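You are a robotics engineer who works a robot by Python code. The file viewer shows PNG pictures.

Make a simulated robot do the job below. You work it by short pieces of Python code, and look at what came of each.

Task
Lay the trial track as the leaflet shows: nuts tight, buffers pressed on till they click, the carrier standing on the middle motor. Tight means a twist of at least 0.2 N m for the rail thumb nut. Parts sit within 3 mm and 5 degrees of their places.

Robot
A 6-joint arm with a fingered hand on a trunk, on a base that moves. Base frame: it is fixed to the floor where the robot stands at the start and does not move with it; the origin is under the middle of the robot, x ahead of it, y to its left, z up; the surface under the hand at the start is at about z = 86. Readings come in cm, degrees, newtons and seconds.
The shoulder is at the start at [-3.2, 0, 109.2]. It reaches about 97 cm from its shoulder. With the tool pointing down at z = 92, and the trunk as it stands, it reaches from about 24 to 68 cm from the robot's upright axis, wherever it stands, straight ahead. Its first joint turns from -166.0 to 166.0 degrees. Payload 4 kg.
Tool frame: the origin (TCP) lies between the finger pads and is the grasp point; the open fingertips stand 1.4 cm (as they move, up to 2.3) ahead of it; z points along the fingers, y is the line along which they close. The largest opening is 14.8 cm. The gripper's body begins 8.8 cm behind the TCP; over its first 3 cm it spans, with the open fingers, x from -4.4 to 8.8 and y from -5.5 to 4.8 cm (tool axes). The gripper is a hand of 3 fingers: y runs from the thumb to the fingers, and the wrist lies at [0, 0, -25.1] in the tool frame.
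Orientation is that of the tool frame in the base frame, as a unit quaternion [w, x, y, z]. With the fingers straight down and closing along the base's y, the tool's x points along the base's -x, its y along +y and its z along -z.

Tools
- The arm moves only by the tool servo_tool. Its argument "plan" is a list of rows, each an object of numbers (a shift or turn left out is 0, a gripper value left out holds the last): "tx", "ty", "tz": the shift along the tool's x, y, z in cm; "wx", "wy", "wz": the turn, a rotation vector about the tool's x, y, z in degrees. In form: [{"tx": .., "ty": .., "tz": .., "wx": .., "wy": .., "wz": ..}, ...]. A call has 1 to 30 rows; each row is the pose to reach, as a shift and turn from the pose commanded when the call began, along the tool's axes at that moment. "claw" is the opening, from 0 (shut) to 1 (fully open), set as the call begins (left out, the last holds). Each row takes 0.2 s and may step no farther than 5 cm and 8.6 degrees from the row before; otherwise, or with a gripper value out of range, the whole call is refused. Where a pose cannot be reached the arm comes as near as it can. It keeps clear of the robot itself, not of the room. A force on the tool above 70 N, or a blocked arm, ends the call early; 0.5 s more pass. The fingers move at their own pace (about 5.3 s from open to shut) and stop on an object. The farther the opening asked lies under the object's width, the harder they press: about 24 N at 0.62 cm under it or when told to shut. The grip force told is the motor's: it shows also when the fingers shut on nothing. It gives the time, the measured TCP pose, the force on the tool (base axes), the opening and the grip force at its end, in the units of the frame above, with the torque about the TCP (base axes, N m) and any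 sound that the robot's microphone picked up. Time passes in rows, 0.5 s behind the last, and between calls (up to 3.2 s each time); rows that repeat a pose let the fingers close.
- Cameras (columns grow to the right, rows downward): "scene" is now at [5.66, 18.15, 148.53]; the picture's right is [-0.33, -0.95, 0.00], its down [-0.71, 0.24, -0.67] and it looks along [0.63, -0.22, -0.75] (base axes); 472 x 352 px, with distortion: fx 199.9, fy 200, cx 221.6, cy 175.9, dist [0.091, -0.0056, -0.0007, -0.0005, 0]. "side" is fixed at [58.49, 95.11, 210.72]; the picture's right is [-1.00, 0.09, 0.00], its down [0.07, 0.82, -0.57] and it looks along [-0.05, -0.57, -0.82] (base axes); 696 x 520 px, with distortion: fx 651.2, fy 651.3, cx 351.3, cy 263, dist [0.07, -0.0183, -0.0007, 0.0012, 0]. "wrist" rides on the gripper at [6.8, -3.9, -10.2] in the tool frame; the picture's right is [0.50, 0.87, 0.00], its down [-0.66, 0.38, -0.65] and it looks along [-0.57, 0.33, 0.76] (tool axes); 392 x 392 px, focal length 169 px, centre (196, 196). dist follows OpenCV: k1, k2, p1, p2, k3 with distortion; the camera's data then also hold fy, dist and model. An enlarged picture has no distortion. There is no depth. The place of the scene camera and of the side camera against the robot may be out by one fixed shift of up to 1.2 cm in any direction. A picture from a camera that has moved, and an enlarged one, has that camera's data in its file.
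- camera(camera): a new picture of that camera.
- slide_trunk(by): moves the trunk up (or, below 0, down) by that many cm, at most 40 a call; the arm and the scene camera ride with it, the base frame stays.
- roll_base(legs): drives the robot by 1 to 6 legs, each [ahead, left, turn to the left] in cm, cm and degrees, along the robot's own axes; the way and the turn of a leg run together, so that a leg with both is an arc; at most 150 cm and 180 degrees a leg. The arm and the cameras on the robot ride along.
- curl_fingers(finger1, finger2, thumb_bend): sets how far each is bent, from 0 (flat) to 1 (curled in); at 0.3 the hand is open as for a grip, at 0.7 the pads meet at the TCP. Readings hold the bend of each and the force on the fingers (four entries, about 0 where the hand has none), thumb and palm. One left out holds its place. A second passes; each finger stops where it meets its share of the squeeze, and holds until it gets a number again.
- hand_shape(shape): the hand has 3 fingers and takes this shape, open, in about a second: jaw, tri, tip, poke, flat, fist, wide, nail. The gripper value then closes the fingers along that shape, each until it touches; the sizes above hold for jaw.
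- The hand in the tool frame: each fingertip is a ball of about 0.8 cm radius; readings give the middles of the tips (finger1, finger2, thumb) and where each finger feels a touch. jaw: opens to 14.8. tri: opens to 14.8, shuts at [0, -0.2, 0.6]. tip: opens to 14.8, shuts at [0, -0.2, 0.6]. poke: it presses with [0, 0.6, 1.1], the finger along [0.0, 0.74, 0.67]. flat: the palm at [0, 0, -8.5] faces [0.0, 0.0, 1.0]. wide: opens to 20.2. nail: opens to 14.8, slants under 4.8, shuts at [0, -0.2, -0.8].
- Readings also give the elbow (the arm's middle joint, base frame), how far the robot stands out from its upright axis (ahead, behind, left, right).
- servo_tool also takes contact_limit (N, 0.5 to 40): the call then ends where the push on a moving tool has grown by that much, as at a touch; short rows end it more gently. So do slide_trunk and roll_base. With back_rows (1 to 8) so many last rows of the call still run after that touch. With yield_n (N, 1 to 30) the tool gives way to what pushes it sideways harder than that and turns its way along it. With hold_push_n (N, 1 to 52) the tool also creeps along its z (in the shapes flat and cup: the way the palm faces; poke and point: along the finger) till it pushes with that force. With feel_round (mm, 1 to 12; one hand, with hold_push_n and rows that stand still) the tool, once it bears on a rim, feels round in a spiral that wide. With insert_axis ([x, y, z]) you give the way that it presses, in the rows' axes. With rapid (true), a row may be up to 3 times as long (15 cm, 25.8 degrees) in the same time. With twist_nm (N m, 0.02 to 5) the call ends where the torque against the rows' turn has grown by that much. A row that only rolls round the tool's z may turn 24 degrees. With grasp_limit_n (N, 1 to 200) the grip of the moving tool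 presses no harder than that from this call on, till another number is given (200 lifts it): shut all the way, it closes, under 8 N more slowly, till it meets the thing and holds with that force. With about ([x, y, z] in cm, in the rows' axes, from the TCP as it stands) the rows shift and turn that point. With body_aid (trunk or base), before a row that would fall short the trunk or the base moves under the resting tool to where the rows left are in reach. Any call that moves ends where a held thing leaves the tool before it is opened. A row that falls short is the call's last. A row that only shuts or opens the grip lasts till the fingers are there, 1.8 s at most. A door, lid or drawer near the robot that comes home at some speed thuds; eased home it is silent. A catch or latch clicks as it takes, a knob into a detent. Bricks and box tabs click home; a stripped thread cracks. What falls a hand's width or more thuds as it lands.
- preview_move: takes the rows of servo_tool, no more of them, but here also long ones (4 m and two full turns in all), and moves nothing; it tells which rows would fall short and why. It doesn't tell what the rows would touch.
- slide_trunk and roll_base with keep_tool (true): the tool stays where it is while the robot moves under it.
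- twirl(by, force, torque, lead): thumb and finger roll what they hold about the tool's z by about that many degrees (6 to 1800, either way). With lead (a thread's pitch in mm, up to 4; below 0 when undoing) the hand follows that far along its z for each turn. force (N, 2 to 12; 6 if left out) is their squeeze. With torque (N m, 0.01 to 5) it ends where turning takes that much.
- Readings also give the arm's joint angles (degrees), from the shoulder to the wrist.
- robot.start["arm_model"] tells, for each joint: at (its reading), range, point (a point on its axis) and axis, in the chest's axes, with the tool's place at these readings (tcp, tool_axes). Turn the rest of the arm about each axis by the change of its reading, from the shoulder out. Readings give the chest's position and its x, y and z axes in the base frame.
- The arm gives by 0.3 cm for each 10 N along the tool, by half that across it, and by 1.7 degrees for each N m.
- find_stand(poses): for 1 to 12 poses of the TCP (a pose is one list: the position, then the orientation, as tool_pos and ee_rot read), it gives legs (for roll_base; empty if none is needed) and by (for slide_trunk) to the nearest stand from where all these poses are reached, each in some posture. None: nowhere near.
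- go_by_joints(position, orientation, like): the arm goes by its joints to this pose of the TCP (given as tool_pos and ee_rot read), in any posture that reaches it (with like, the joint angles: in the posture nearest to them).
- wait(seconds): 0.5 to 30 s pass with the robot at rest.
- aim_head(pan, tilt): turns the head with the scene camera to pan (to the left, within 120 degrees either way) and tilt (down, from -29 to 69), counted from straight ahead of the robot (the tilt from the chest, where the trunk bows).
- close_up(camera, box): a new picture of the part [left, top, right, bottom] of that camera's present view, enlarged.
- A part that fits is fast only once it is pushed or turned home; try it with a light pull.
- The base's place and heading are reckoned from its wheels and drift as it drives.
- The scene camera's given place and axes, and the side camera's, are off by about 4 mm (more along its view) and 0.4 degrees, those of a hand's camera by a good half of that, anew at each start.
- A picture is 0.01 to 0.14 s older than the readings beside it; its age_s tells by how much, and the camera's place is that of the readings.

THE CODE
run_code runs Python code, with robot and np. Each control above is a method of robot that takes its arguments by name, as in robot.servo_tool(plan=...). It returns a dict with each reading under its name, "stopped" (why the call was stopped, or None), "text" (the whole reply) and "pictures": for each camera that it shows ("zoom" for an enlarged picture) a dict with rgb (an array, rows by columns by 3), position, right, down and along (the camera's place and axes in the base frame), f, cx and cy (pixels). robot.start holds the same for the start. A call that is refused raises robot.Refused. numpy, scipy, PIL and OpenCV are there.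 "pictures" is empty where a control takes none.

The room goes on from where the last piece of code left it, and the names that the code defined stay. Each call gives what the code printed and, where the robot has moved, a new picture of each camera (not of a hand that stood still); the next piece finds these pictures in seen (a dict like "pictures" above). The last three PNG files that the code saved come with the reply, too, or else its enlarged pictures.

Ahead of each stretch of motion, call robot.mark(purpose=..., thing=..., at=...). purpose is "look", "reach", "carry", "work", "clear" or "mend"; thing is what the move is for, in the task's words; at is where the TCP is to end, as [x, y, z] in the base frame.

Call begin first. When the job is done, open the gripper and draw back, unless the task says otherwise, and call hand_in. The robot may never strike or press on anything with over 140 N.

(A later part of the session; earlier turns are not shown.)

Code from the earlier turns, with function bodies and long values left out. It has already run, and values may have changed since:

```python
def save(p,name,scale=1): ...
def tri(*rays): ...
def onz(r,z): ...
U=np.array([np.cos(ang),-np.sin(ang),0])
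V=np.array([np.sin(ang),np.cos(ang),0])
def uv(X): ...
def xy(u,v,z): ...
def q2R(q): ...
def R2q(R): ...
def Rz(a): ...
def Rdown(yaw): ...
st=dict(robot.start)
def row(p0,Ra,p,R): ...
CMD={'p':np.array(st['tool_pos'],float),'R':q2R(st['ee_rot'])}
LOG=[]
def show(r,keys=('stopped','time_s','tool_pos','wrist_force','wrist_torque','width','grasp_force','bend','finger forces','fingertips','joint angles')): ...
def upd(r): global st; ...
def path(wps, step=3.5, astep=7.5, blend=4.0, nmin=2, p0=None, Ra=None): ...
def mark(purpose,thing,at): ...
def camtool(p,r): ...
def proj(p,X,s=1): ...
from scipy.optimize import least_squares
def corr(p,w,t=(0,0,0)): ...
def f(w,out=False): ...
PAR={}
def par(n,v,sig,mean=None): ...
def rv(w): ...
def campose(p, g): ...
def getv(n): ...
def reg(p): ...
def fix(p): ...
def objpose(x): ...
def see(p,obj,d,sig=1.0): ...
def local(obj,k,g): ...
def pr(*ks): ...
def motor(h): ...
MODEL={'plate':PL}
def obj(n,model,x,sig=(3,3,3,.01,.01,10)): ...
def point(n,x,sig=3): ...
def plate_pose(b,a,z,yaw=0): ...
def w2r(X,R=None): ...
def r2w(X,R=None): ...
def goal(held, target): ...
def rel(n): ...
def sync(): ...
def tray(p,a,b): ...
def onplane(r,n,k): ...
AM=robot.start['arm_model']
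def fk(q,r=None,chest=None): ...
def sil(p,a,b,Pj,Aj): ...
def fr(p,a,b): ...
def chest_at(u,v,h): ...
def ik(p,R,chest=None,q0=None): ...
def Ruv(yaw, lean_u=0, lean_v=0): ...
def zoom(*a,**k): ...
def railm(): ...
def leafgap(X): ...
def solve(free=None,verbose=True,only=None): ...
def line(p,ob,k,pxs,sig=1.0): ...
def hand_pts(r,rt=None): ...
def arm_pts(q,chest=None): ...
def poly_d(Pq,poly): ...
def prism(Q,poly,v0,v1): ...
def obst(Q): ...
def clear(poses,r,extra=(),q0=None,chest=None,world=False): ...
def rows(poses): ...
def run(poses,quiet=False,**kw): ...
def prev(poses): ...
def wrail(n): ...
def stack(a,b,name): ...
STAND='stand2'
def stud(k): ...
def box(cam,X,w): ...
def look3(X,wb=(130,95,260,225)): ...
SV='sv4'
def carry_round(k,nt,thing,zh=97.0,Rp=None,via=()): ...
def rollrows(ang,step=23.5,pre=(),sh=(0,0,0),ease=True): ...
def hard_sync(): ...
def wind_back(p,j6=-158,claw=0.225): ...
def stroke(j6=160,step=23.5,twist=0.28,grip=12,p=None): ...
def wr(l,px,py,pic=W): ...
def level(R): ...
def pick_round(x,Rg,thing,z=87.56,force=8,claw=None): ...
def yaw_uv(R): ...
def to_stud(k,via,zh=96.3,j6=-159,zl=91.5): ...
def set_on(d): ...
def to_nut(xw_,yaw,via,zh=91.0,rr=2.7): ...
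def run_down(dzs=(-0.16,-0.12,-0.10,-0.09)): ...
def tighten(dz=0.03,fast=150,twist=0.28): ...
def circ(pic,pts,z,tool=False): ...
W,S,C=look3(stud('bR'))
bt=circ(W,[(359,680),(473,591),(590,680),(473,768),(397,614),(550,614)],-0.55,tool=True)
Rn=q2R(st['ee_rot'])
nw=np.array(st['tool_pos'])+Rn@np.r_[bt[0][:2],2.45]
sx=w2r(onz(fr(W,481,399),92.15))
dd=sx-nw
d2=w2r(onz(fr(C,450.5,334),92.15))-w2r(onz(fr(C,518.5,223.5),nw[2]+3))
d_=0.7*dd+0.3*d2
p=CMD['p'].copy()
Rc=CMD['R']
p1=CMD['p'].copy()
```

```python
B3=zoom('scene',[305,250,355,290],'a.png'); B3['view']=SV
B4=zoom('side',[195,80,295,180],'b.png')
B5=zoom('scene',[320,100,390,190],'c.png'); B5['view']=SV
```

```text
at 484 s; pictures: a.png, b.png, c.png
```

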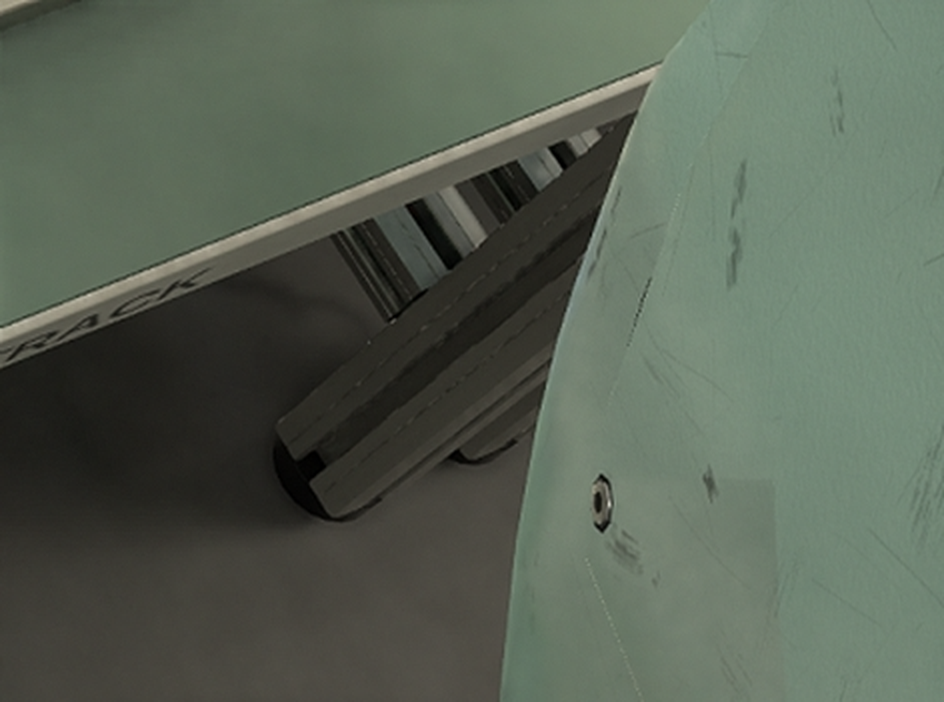

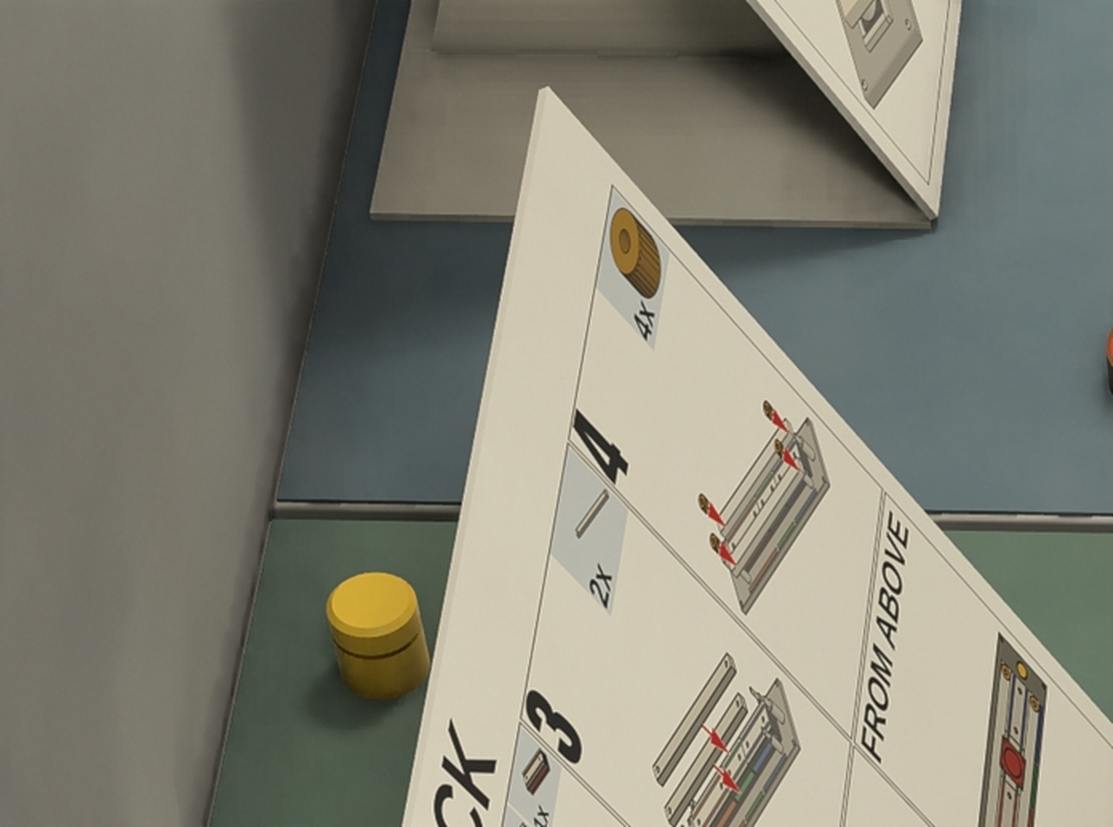

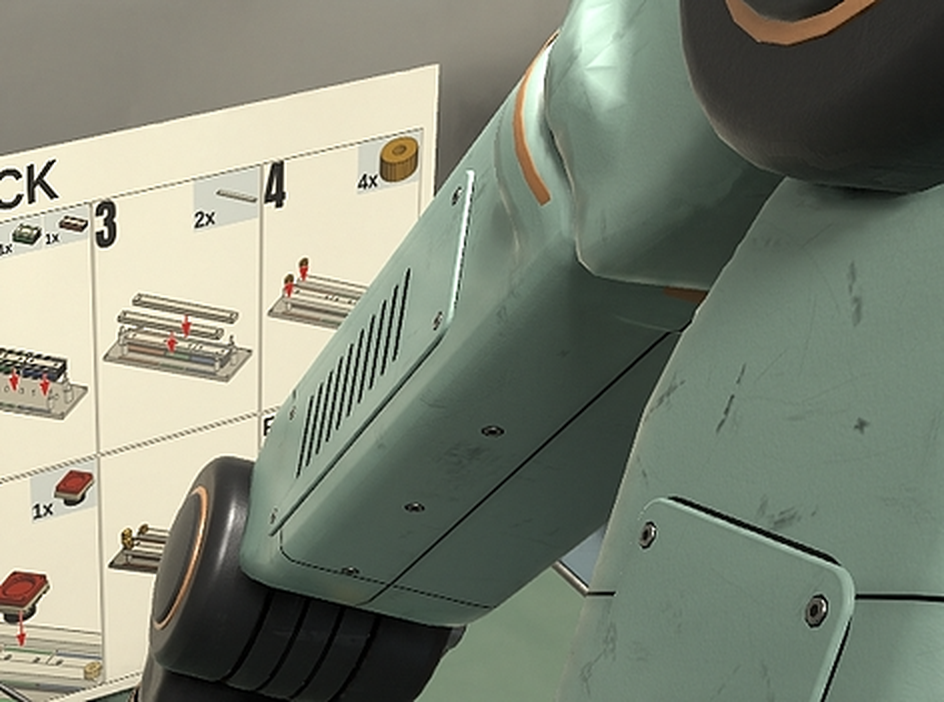

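```python
print('leg corners',uv(onz(fr(B3,330,515),1.2)),uv(onz(fr(B3,276,424),1.2)),uv(onz(fr(B3,380,498),1.2)),'2nd',uv(onz(fr(B3,470,459),1.2)))
xb2=onz(fr(B4,372,599.5),89.0); print('buffer2',uv(xb2),uv(circ(B4,[(345,683),(385,699),(418,687),(429,668),(362,695)],86.0)[0]))
tt=tri(fr(B4,547,87),fr(B5,438,65)); print('leaflet corner',uv(tt[0] if isinstance(tt,tuple) else tt))
print('table back',uv(onz(fr(B4,272,518),86)))
for bu,bv in ((9,-22),(9,-26),(8,-24)):
  ch=chest_at(bu,bv,-6.45)
  for lu,lv in ((0,0),(-5,-3),(-8,-5),(-11,-6),(-14,-7)):
    Rg=Ruv(-85,lu,lv); ps=[(xy(83.3,-18.9,z),Rg) for z in (88.5,90.5,93)]
    b_,qs=clear(ps,3.0,q0=[0,60,0,50,0,60,-10],chest=ch,world=True)
    print(bu,bv,lu,lv,{k:v[:2] for k,v in b_.items()},qs[0],qs[-1][3])
print([ (j['range']) for j in (AM['joints'] if 'joints' in AM else [])], AM.keys())
```

```text
leg corners [ 36.83 -20.9    1.2 ] [ 40.42 -20.99   1.2 ] [ 36.7  -23.18   1.2 ] 2nd [ 36.74 -27.53   1.2 ]
buffer2 [ 83.28 -18.64  89.  ] [ 83.31 -18.63  86.  ]
leaflet corner [ 74.28 -15.28 112.34]
table back [ 87.9  -25.12  86.  ]
IK miss 0 1.9073676397309924
IK miss 1 1.8667250627427472
IK miss 2 1.8698915633718056
9 -22 0 0 {'leaf': (0.87, 'forearm'), 'prop': (4.41, 'cam'), 'foot': (3.59, 'finger'), 'wall': (1.22, 'body'), 'leaf2': (14.49, 'knuckle')} [-2.51 82.4   0.   12.07 -0.2  78.21 -2.46] 12.07149617825058
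IK miss 0 0.3378848403804235
IK miss 1 0.29428927611246036
IK miss 2 0.2947442110485683
9 -22 -5 -3 {'leaf': (1.78, 'forearm'), 'prop': (4.39, 'cam'), 'foot': (3.5, 'finger'), 'wall': (1.84, 'knuckle'), 'leaf2': (14.26, 'knuckle')} [-1.56 82.53  0.   12.07  2.82 75.56 -4.  ] 12.071193319650448
9 -22 -8 -5 {'leaf': (2.4, 'forearm'), 'prop': (4.51, 'cam'), 'foot': (3.44, 'finger'), 'wall': (2.07, 'knuckle'), 'leaf2': (14.08, 'wrist')} [-0.89 74.36  0.   29.47  5.33 63.94 -6.12] 30.223287144574233
9 -22 -11 -6 {'leaf': (2.08, 'wrist'), 'prop': (4.52, 'cam'), 'foot': (3.41, 'finger'), 'wall': (2.3, 'knuckle'), 'leaf2': (13.52, 'wrist')} [-0.56 69.65  0.   39.84  7.06 55.39 -7.9 ] 40.43750670502433
9 -22 -14 -7 {'leaf': (2.2, 'wrist'), 'prop': (4.6, 'cam'), 'foot': (3.38, 'finger'), 'wall': (2.54, 'knuckle'), 'leaf2': (13.09, 'wrist')} [ -0.22  66.46   0.    47.2    9.18  48.39 -10.06] 47.793715233862514
IK miss 0 2.106644253454189
IK miss 1 2.0659196993905873
IK miss 2 2.0688946878950656
9 -26 0 0 {'leaf': (1.31, 'forearm'), 'prop': (4.41, 'cam'), 'foot': (3.59, 'finger'), 'wall': (1.22, 'body'), 'leaf2': (14.49, 'knuckle')} [-5.55 82.42  0.   12.07 -0.42 77.89  0.6 ] 12.072691512015306
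IK miss 0 0.49301185221634775
IK miss 1 0.44923419042778967
IK miss 2 0.4494065435503012
9 -26 -5 -3 {'leaf': (2.14, 'forearm'), 'prop': (4.39, 'cam'), 'foot': (3.5, 'finger'), 'wall': (1.84, 'knuckle'), 'leaf2': (14.26, 'knuckle')} [-4.69 82.55  0.   12.07  2.3  75.15 -0.79] 12.071159602614962
9 -26 -8 -5 {'leaf': (2.43, 'wrist'), 'prop': (4.51, 'cam'), 'foot': (3.44, 'finger'), 'wall': (2.07, 'knuckle'), 'leaf2': (14.11, 'knuckle')} [-4.08 75.29  0.   27.54  4.53 64.67 -2.59] 28.380055935022163
9 -26 -11 -6 {'leaf': (2.23, 'wrist'), 'prop': (4.52, 'cam'), 'foot': (3.41, 'finger'), 'wall': (2.3, 'knuckle'), 'leaf2': (13.74, 'wrist')} [-3.81 70.15  0.   38.81  5.99 55.57 -4.12] 39.429177031296284
9 -26 -14 -7 {'leaf': (2.34, 'wrist'), 'prop': (4.6, 'cam'), 'foot': (3.38, 'finger'), 'wall': (2.54, 'knuckle'), 'leaf2': (13.29, 'wrist')} [-3.53 66.79  0.   46.5   7.78 48.3  -5.96] 47.10708086782144
IK miss 0 2.69416483609336
IK miss 1 2.653106655988692
IK miss 2 2.6554088636093636
8 -24 0 0 {'leaf': (1.1, 'forearm'), 'prop': (4.41, 'cam'), 'foot': (3.59, 'finger'), 'wall': (1.22, 'body'), 'leaf2': (14.49, 'knuckle')} [-3.98 82.42  0.   12.07 -0.31 76.93 -0.98] 12.071203097243352
IK miss 0 1.1047518877159
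IK miss 1 1.0602609993180887
IK miss 2 1.0592856579531076
8 -24 -5 -3 {'leaf': (1.74, 'wrist'), 'prop': (4.39, 'cam'), 'foot': (3.5, 'finger'), 'wall': (1.84, 'knuckle'), 'leaf2': (14.26, 'knuckle')} [-3.09 82.56  0.   12.07  2.57 74.22 -2.44] 12.07141299524953
IK miss 0 0.16073925166751762
IK miss 1 0.1129247866109754
IK miss 2 0.10846404359023096
8 -24 -8 -5 {'leaf': (2.31, 'wrist'), 'prop': (4.51, 'cam'), 'foot': (3.44, 'finger'), 'wall': (2.07, 'knuckle'), 'leaf2': (14.11, 'knuckle')} [-2.46 82.7   0.   12.07  4.66 72.58 -3.62] 12.070953802278847
8 -24 -11 -6 {'leaf': (2.2, 'wrist'), 'prop': (4.52, 'cam'), 'foot': (3.41, 'finger'), 'wall': (2.3, 'knuckle'), 'leaf2': (13.66, 'wrist')} [-2.16 73.47  0.   31.78  6.25 59.42 -5.52] 32.59468279148167
8 -24 -14 -7 {'leaf': (2.28, 'wrist'), 'prop': (4.6, 'cam'), 'foot': (3.38, 'finger'), 'wall': (2.54, 'knuckle'), 'leaf2': (13.21, 'wrist')} [-1.85 69.25  0.   41.27  8.13 51.26 -7.48] 41.978027494521825
[] dict_keys(['at', 'range', 'point', 'axis', 'slides', 'tcp', 'tool_axes'])
at 484 s; pictures: none, as the robot has not moved
```

```python
hard_sync(); p=CMD['p'].copy(); Rc=level(CMD['R'])
pt=np.r_[p[:2],101.5]+V*3
mark('clear','buffer',pt)
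r=run([(CMD['p'],CMD['R'])]+path([(np.r_[p[:2],97],Rc),(pt,Ruv(198))],step=2.6,blend=2),claw=0.31); sync()
CB=zoom('scene',box('scene',w2r(stud('bR')),50),'a.png'); CB['view']=SV
SB=zoom('side',box('side',stud('bR'),60),'b.png')
def legs_to(pts,h=-6.45):
    x0,y0,h0=st['robot x, y, heading']; P=np.array([x0,y0,0.]); out=[]
    for u_,v_ in pts:
        Q=w2r(xy(u_,v_,0)); d=Rz(h0).T@(Q-P); out.append([float(round(d[0],2)),float(round(d[1],2)),0.0]); P=Q
    return out
print(getv(STAND),uv(r2w(np.r_[st['robot x, y, heading'][:2],0])))
lg=legs_to([(9,10),(9,-20)]); print(lg)
```

```text
{'stopped': None, 'time_s': 487.4, 'tool_pos': [45.87, 18.25, 101.81], 'wrist_force': [1.0, -0.8, 0.6], 'wrist_torque': [0.02, 0.01, -0.01], 'width': 4.57, 'grasp_force': 0.1, 'bend': [0.57, 0.58, 0.58], 'finger forces': [0.0, 0.0, 0.0, 0.0, 0.0, 0.0], 'fingertips': [[2.63, 1.51, 0.51], [-2.79, 1.61, 0.55], [0.0, -3.14, 0.54]], 'joint angles': [30.2, 6.5, 0.0, 134.5, 4.2, 35.7, 38.3]}
  extra {"joints allow a turn about the tool's z of": [130.0, -210.0]}
  uv [ 43.53  23.29 101.81] rot vs down [-168.75    0.46    0.04]
[0.06 0.33 0.47] [15.59 40.16  0.  ]
[[-6.49, -30.18, 0.0], [0.09, -30.0, 0.0]]
at 487 s; pictures: scene, wrist, side, a.png, b.png
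```

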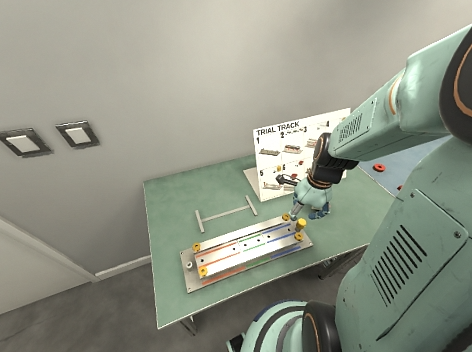

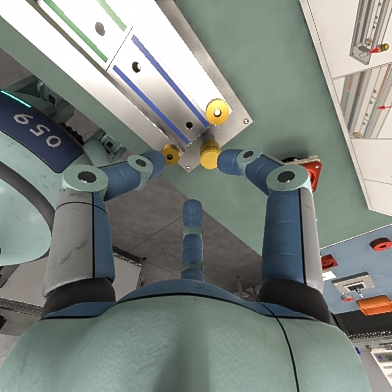

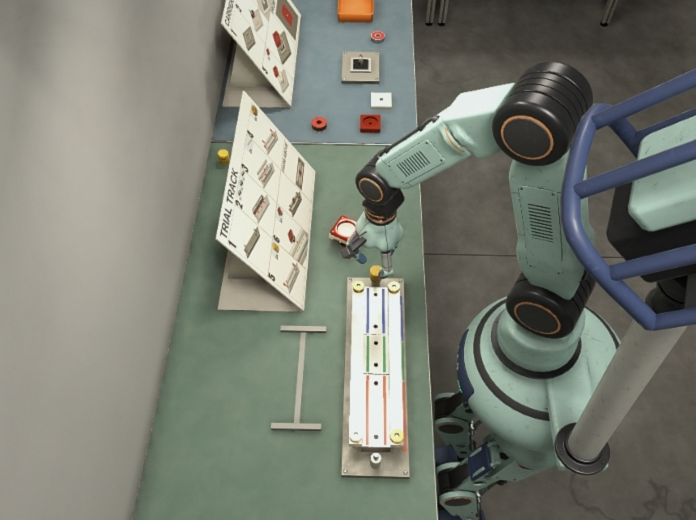

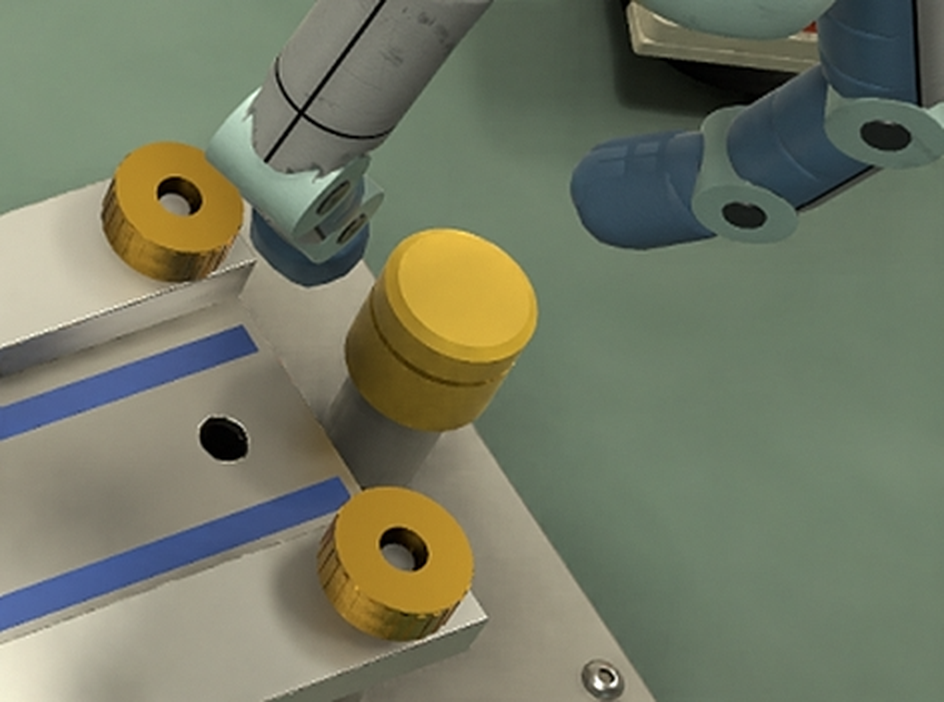

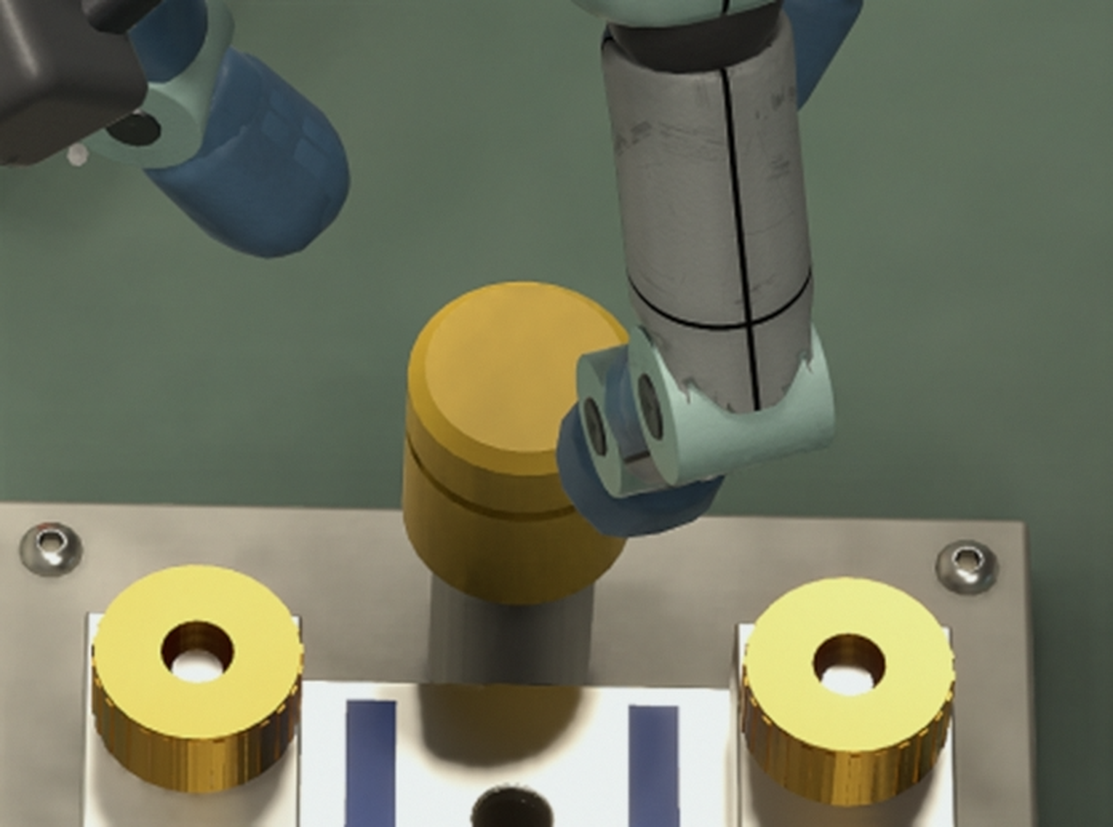

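```python
mark('reach','buffer',w2r(xy(83.3,-18.64,88.45)))
r=upd(robot.roll_base(legs=[[-6.8,-30.2,0.0],[0.0,-30.0,0.0]])); show(r); print(r['robot x, y, heading'],uv(r2w(np.r_[r['robot x, y, heading'][:2],0])))
par('stand3',getv('stand2'),[1.5]*3); STAND='stand3'; hard_sync()
C1=zoom('scene',[110,90,290,225],'a.png')
S1=zoom('side',[290,20,450,140],'b.png')
W1=zoom('wrist',[0,0,392,392],'c.png')
```

```text
{'stopped': None, 'time_s': 493.3, 'tool_pos': [31.63, -41.27, 101.65], 'wrist_force': [0.4, -0.1, 0.2], 'wrist_torque': [-0.01, -0.03, 0.04], 'width': 4.57, 'grasp_force': 0.1, 'bend': [0.57, 0.58, 0.58], 'finger forces': [0.0, 0.0, 0.0, 0.1, 0.0, 0.0], 'fingertips': [[2.63, 1.51, 0.51], [-2.79, 1.61, 0.55], [0.0, -3.14, 0.54]], 'joint angles': [30.2, 6.5, 0.0, 134.5, 4.2, 35.6, 38.3]}
  uv [ 36.07 -37.46 101.65] rot vs down [-169.45    0.46    0.04]
[5.59, -21.44, -7.4] [  8.49 -20.63   0.  ]
at 493 s; pictures: scene, wrist, side, a.png, b.png, c.png
```

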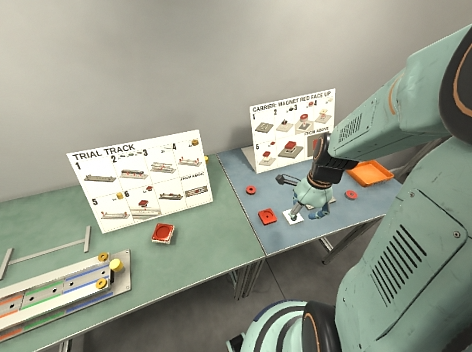

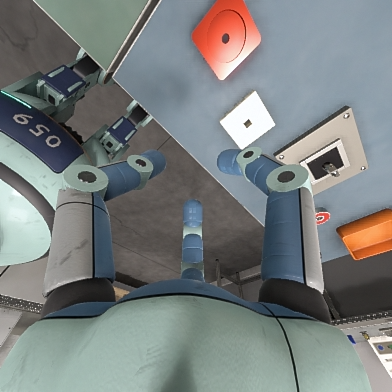

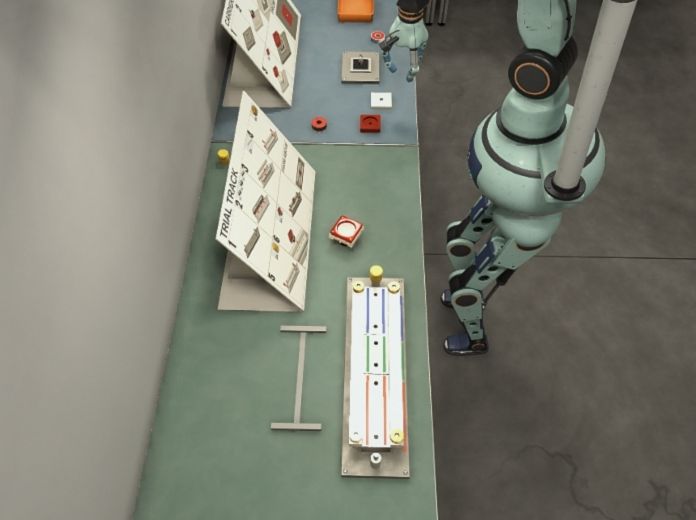

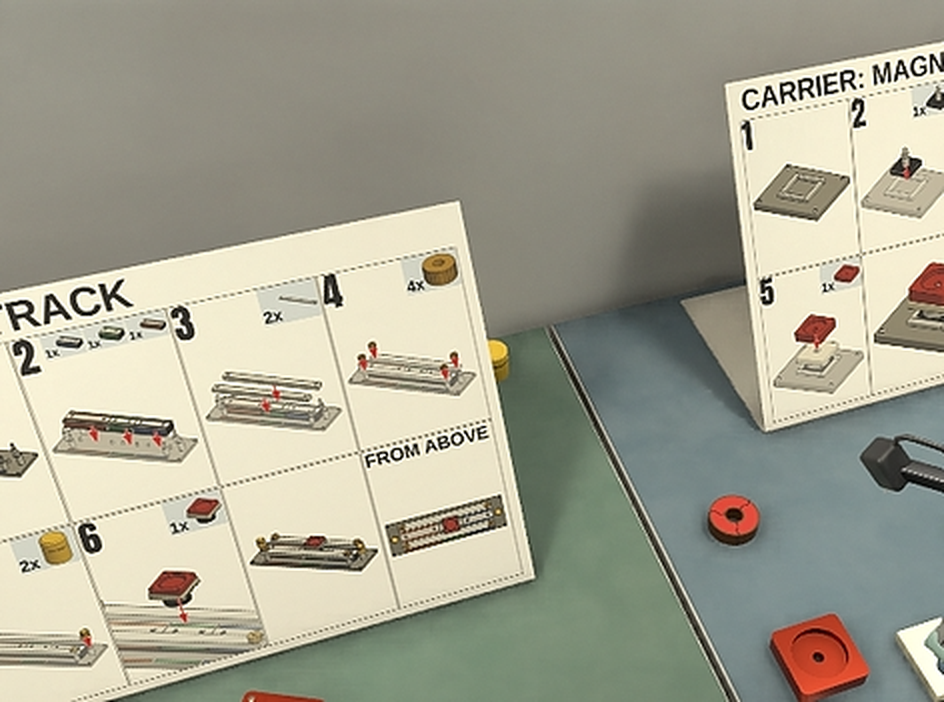

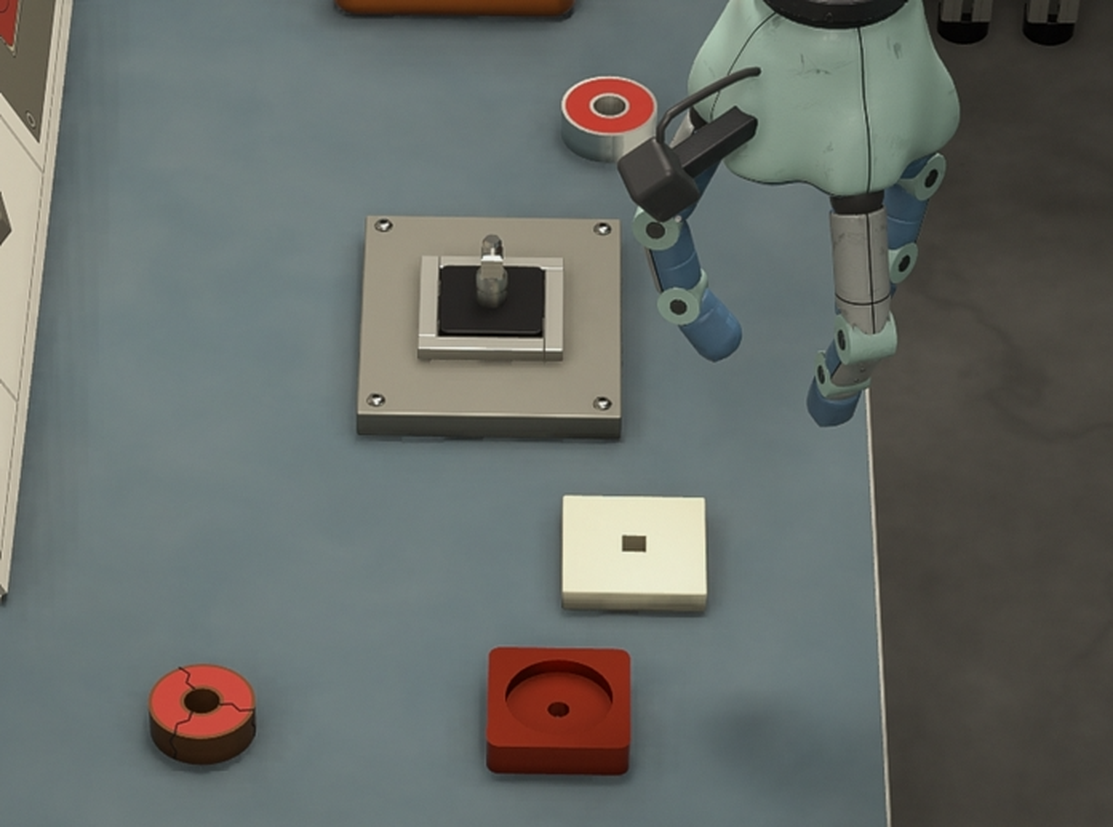

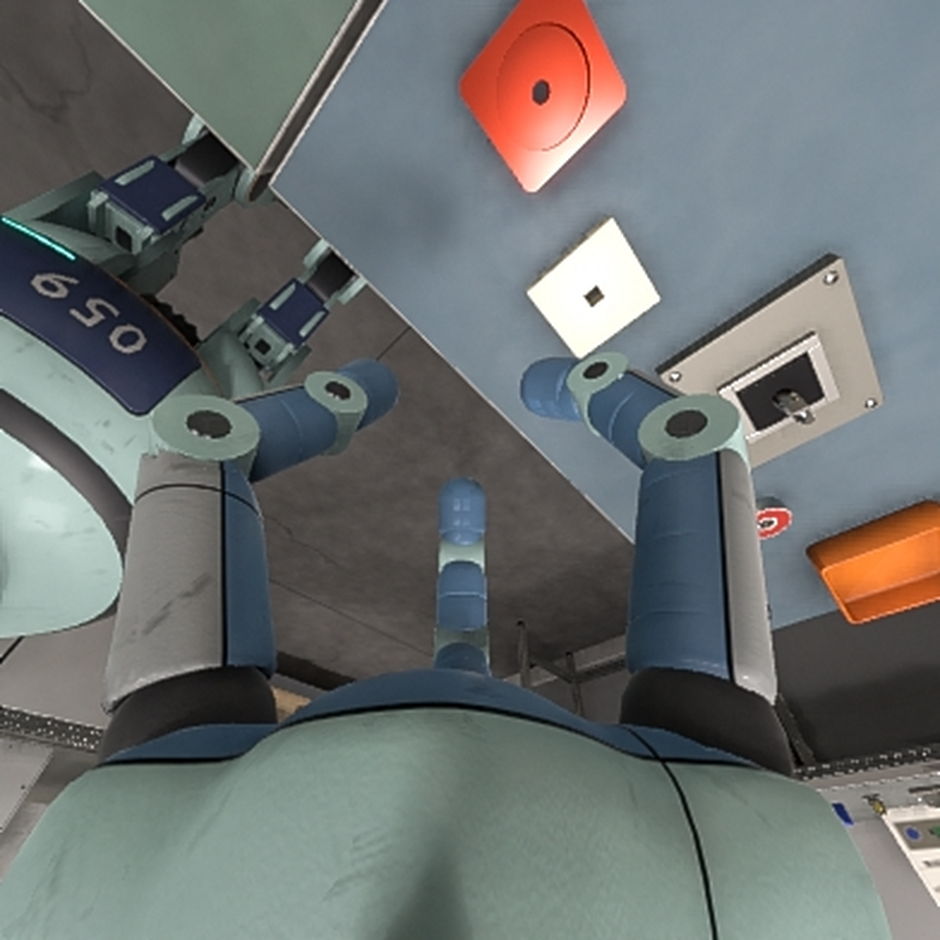

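```python
C1['view']=SV
C2=zoom('scene',[75,235,155,305],'a.png'); C2['view']=SV
C3=zoom('scene',[180,120,250,210],'b.png'); C3['view']=SV
print(MODEL['plate'].keys())
for k_ in ('sfR','snR'): print(k_,proj(fix(C2),stud(k_)+[0,0,0.45],2))
print(proj(fix(C3),xy(74.28,-15.28,112.34),2),proj(fix(C3),xy(87.9,-25.12,86),2),proj(fix(C3),xb2,2))
```

```text
dict_keys(['p1', 'p2', 'p3', 'p4', 'p5', 'p6', 'sfR', 'cfR', 'wfR', 'snR', 'cnR', 'wnR', 'sfL', 'cfL', 'wfL', 'snL', 'cnL', 'wnL', 'bR', 'bL', 'oLi', 'oLo', 'oRi', 'oRo', 'gLi', 'gLo', 'gRi', 'gRo', 'blLi', 'blLo', 'blRi', 'blRo'])
sfR [338.92 234.82]
snR [333.62 492.91]
[342.8   79.74] [466.57 263.5 ] [390.   298.45]
at 493 s; pictures: a.png, b.png
```

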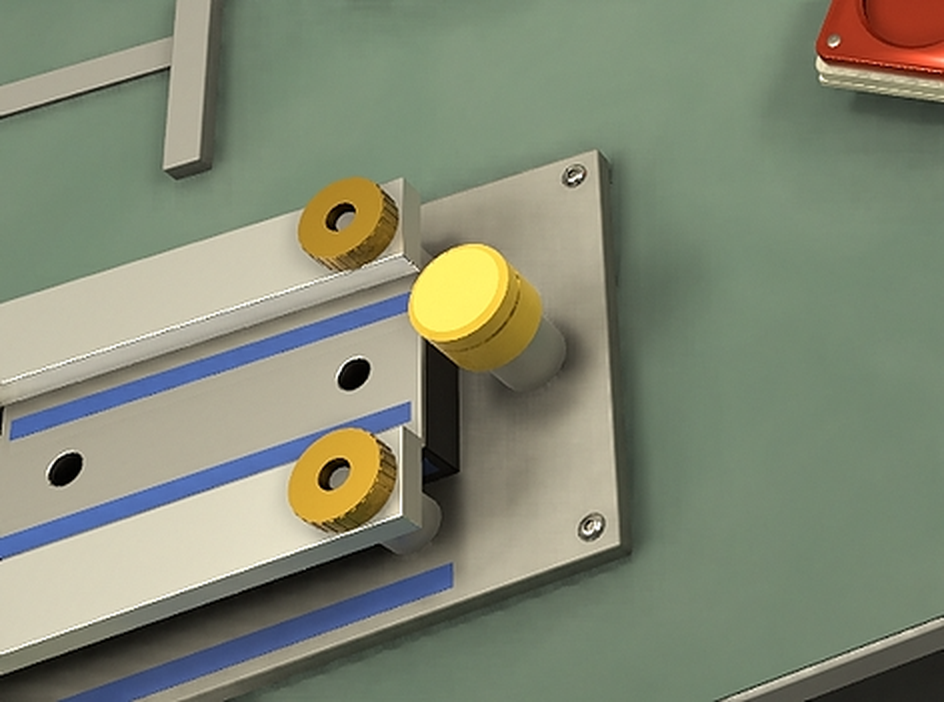

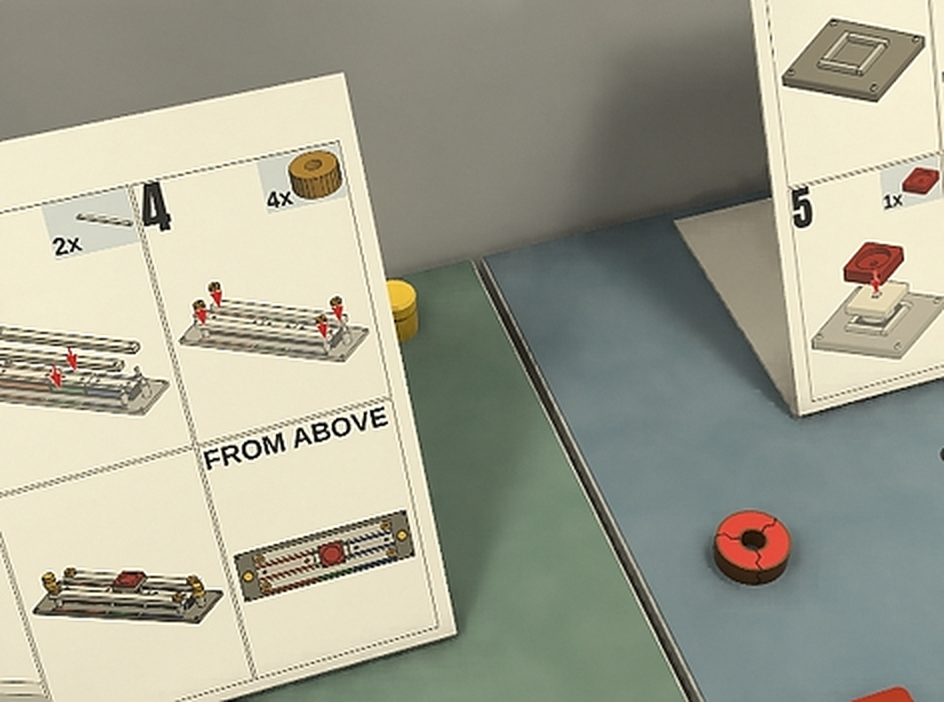

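```python
def fit_stand(obs):
    def res(x_):
        PAR[STAND][0]=np.array(x_); return np.concatenate([proj(fix(p_),X_,p_['s'])-np.array(px) for p_,X_,px in obs])
    s=least_squares(res,getv(STAND).copy(),loss='soft_l1',f_scale=2); res(s.x); print(s.x,s.fun.round(1))
fit_stand([(C2,stud('sfR')+[0,0,.45],(341,216)),(C2,stud('snR')+[0,0,.45],(334,474)),(C3,xy(74.28,-15.28,112.34),(344,72)),(C3,xy(87.9,-25.12,86),(472,260)),(C3,xb2,(394.5,295))])
print('base',uv(r2w(np.r_[st['robot x, y, heading'][:2],0])),'leaflet foot corner',uv(onz(fr(C3,457,634),86.3)))
def Wp(u_,v_,z,yaw,lu=0,lv=0): return w2r(xy(u_,v_,z),Ruv(yaw,lu,lv))
LU,LV=-12.5,-6
Rg=Wp(0,0,0,275,LU,LV)[1]; pg=w2r(xy(83.3,-18.64,87.85))-Rg[:,2]*0.55; ph=pg-Rg[:,2]*4.6
ps=path([Wp(58,-27,100,255,-3,-2),Wp(76,-23.5,96,275,-10,-5),(ph,Rg)],step=3.6,astep=8.0,blend=5)
b_,qs=clear(ps+[(pg,Rg)],3.1); print(len(ps),b_,qs[-1]); print(prev(ps+[(pg,Rg)])); print(uv(r2w(ph)))
```

```text
[-0.61  0.43  0.88] [ 0.1  0.8 -0.1 -1.4  2.2  3.4 -1.6  0.3 -1.  -0.4]
base [  8.25 -20.86   0.  ] leaflet foot corner [ 59.34 -15.11  86.3 ]
17 {'leaf': (-0.26, 'cam', 14), 'prop': (4.25, 'cam', 17), 'foot': (3.11, 'finger', 17), 'wall': (2.51, 'knuckle', 17), 'leaf2': (8.71, 'knuckle', 11)} [ 0.26 69.87  0.   40.03  7.48 53.59 -9.24]
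every row is in reach
[ 82.19 -19.17  92.85]
at 493 s; pictures: scene, wrist, side
```

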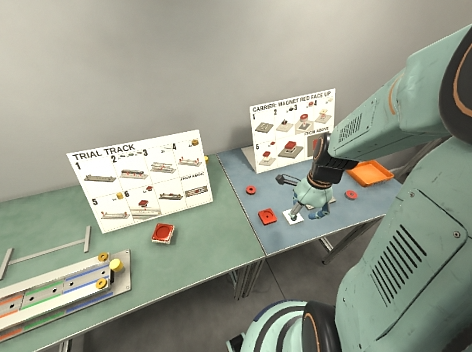

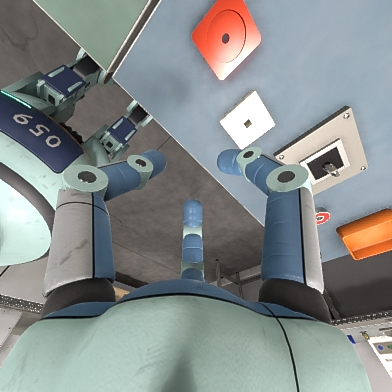

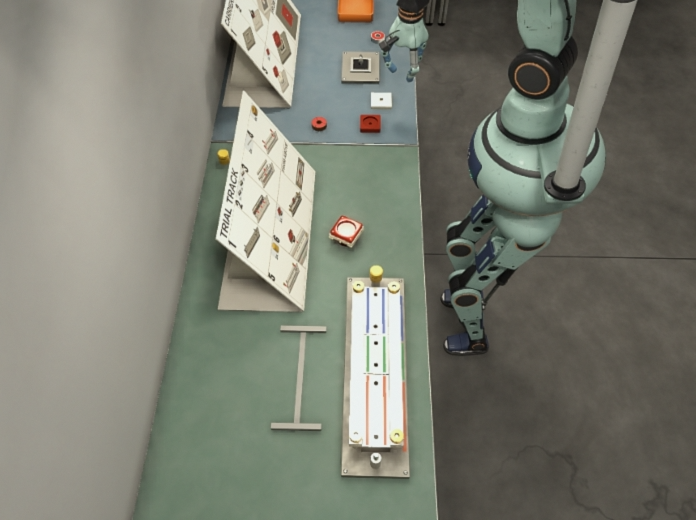

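```python
for yw in (275,282,290):
    Rg=Wp(0,0,0,yw,LU,LV)[1]; pg=w2r(xy(83.3,-18.64,87.85))-Rg[:,2]*0.55; ph=pg+w2r(xy(-0.5,-0.3,0))-w2r(xy(0,0,0))+[0,0,4.0]
    for via in ((79,-26,94),(80.5,-26.5,93.5)):
        ps=path([Wp(60,-28.5,98,260,-4,-2),Wp(*via,yw,-11.5,-5),(ph,Rg)],step=3.6,astep=8.0,blend=4)
        b_,qs=clear(ps+[(pg,Rg)],3.1); print(yw,via,len(ps),b_,qs[:,3].min())
```

```text
275 (79, -26, 94) 18 {'leaf': (1.4, 'cam', 15), 'prop': (4.25, 'cam', 18), 'foot': (3.11, 'finger', 18), 'wall': (2.51, 'knuckle', 18), 'leaf2': (6.16, 'knuckle', 11)} 40.02677013176789
275 (80.5, -26.5, 93.5) 18 {'leaf': (1.69, 'wrist', 18), 'prop': (4.25, 'cam', 18), 'foot': (3.11, 'finger', 18), 'wall': (2.51, 'knuckle', 18), 'leaf2': (5.61, 'knuckle', 11)} 40.02677013176776
282 (79, -26, 94) 18 {'leaf': (0.73, 'cam', 15), 'prop': (5.03, 'cam', 18), 'foot': (3.47, 'finger', 18), 'wall': (2.02, 'knuckle', 18), 'leaf2': (6.23, 'knuckle', 11)} 40.03077934833263
282 (80.5, -26.5, 93.5) 18 {'leaf': (1.29, 'cam', 15), 'prop': (5.03, 'cam', 18), 'foot': (3.47, 'finger', 18), 'wall': (2.02, 'knuckle', 18), 'leaf2': (5.71, 'knuckle', 11)} 40.03077934833189
290 (79, -26, 94) 18 {'leaf': (0.9, 'cam', 15), 'prop': (5.27, 'cam', 18), 'foot': (3.89, 'finger', 18), 'wall': (1.53, 'knuckle', 18), 'leaf2': (6.35, 'knuckle', 11)} 40.03523853611709
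290 (80.5, -26.5, 93.5) 18 {'leaf': (1.24, 'cam', 16), 'prop': (5.27, 'cam', 18), 'foot': (3.89, 'finger', 18), 'wall': (1.53, 'knuckle', 18), 'leaf2': (5.88, 'knuckle', 11)} 40.03523853611709
at 493 s; pictures: none, as the robot has not moved
```

```python
LU,LV=-12,-7; yw=272
Rg=Wp(0,0,0,yw,LU,LV)[1]; pg=w2r(xy(83.3,-18.64,87.85))-Rg[:,2]*0.55; ph=pg-0.2*U-0.3*V+[0,0,3.9]
VIA=[Wp(60,-28.5,98,258,-4,-2),Wp(81,-26.5,93.2,yw,-11.5,-5)]
ps=path(VIA+[(ph,Rg)],step=3.4,astep=8.0,blend=4)
b_,qs=clear(ps+[(pg,Rg)],3.1); print(len(ps),b_,qs[:,3].min()); t_=prev(ps+[(pg,Rg)]); print(t_)
if t_.startswith('every') and min(v[0] for v in b_.values())>1.7:
    r=run(ps); sync()
    W=zoom('wrist',[130,95,260,225],'a.png'); S=zoom('side',[170,50,330,190],'b.png'); C=zoom('scene',[170,100,260,190],'c.png'); C['view']=SV
    print(proj(fix(W),xb2,2.4))
```

```text
19 {'leaf': (2.11, 'wrist', 19), 'prop': (4.23, 'cam', 19), 'foot': (2.96, 'finger', 19), 'wall': (2.69, 'knuckle', 19), 'leaf2': (5.47, 'knuckle', 12)} 38.500463432761016
every row is in reach
{'stopped': None, 'time_s': 497.5, 'tool_pos': [79.85, -28.93, 92.45], 'wrist_force': [0.0, 0.6, 0.2], 'wrist_torque': [0.01, 0.02, 0.02], 'width': 4.56, 'grasp_force': 0.2, 'bend': [0.57, 0.58, 0.58], 'finger forces': [0.1, 0.0, 0.0, 0.0, 0.0, 0.0], 'fingertips': [[2.63, 1.51, 0.51], [-2.79, 1.61, 0.55], [0.0, -3.14, 0.54]], 'joint angles': [0.7, 66.6, 0.0, 39.7, 8.3, 58.0, -6.6]}
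  extra {"joints allow a turn about the tool's z of": [180.0, -160.0]}
  uv [ 82.59 -19.78  92.45] rot vs down [-95.88   5.24 -12.47]
[421.48 490.59]
at 498 s; pictures: scene, wrist, side, a.png, b.png, c.png
```

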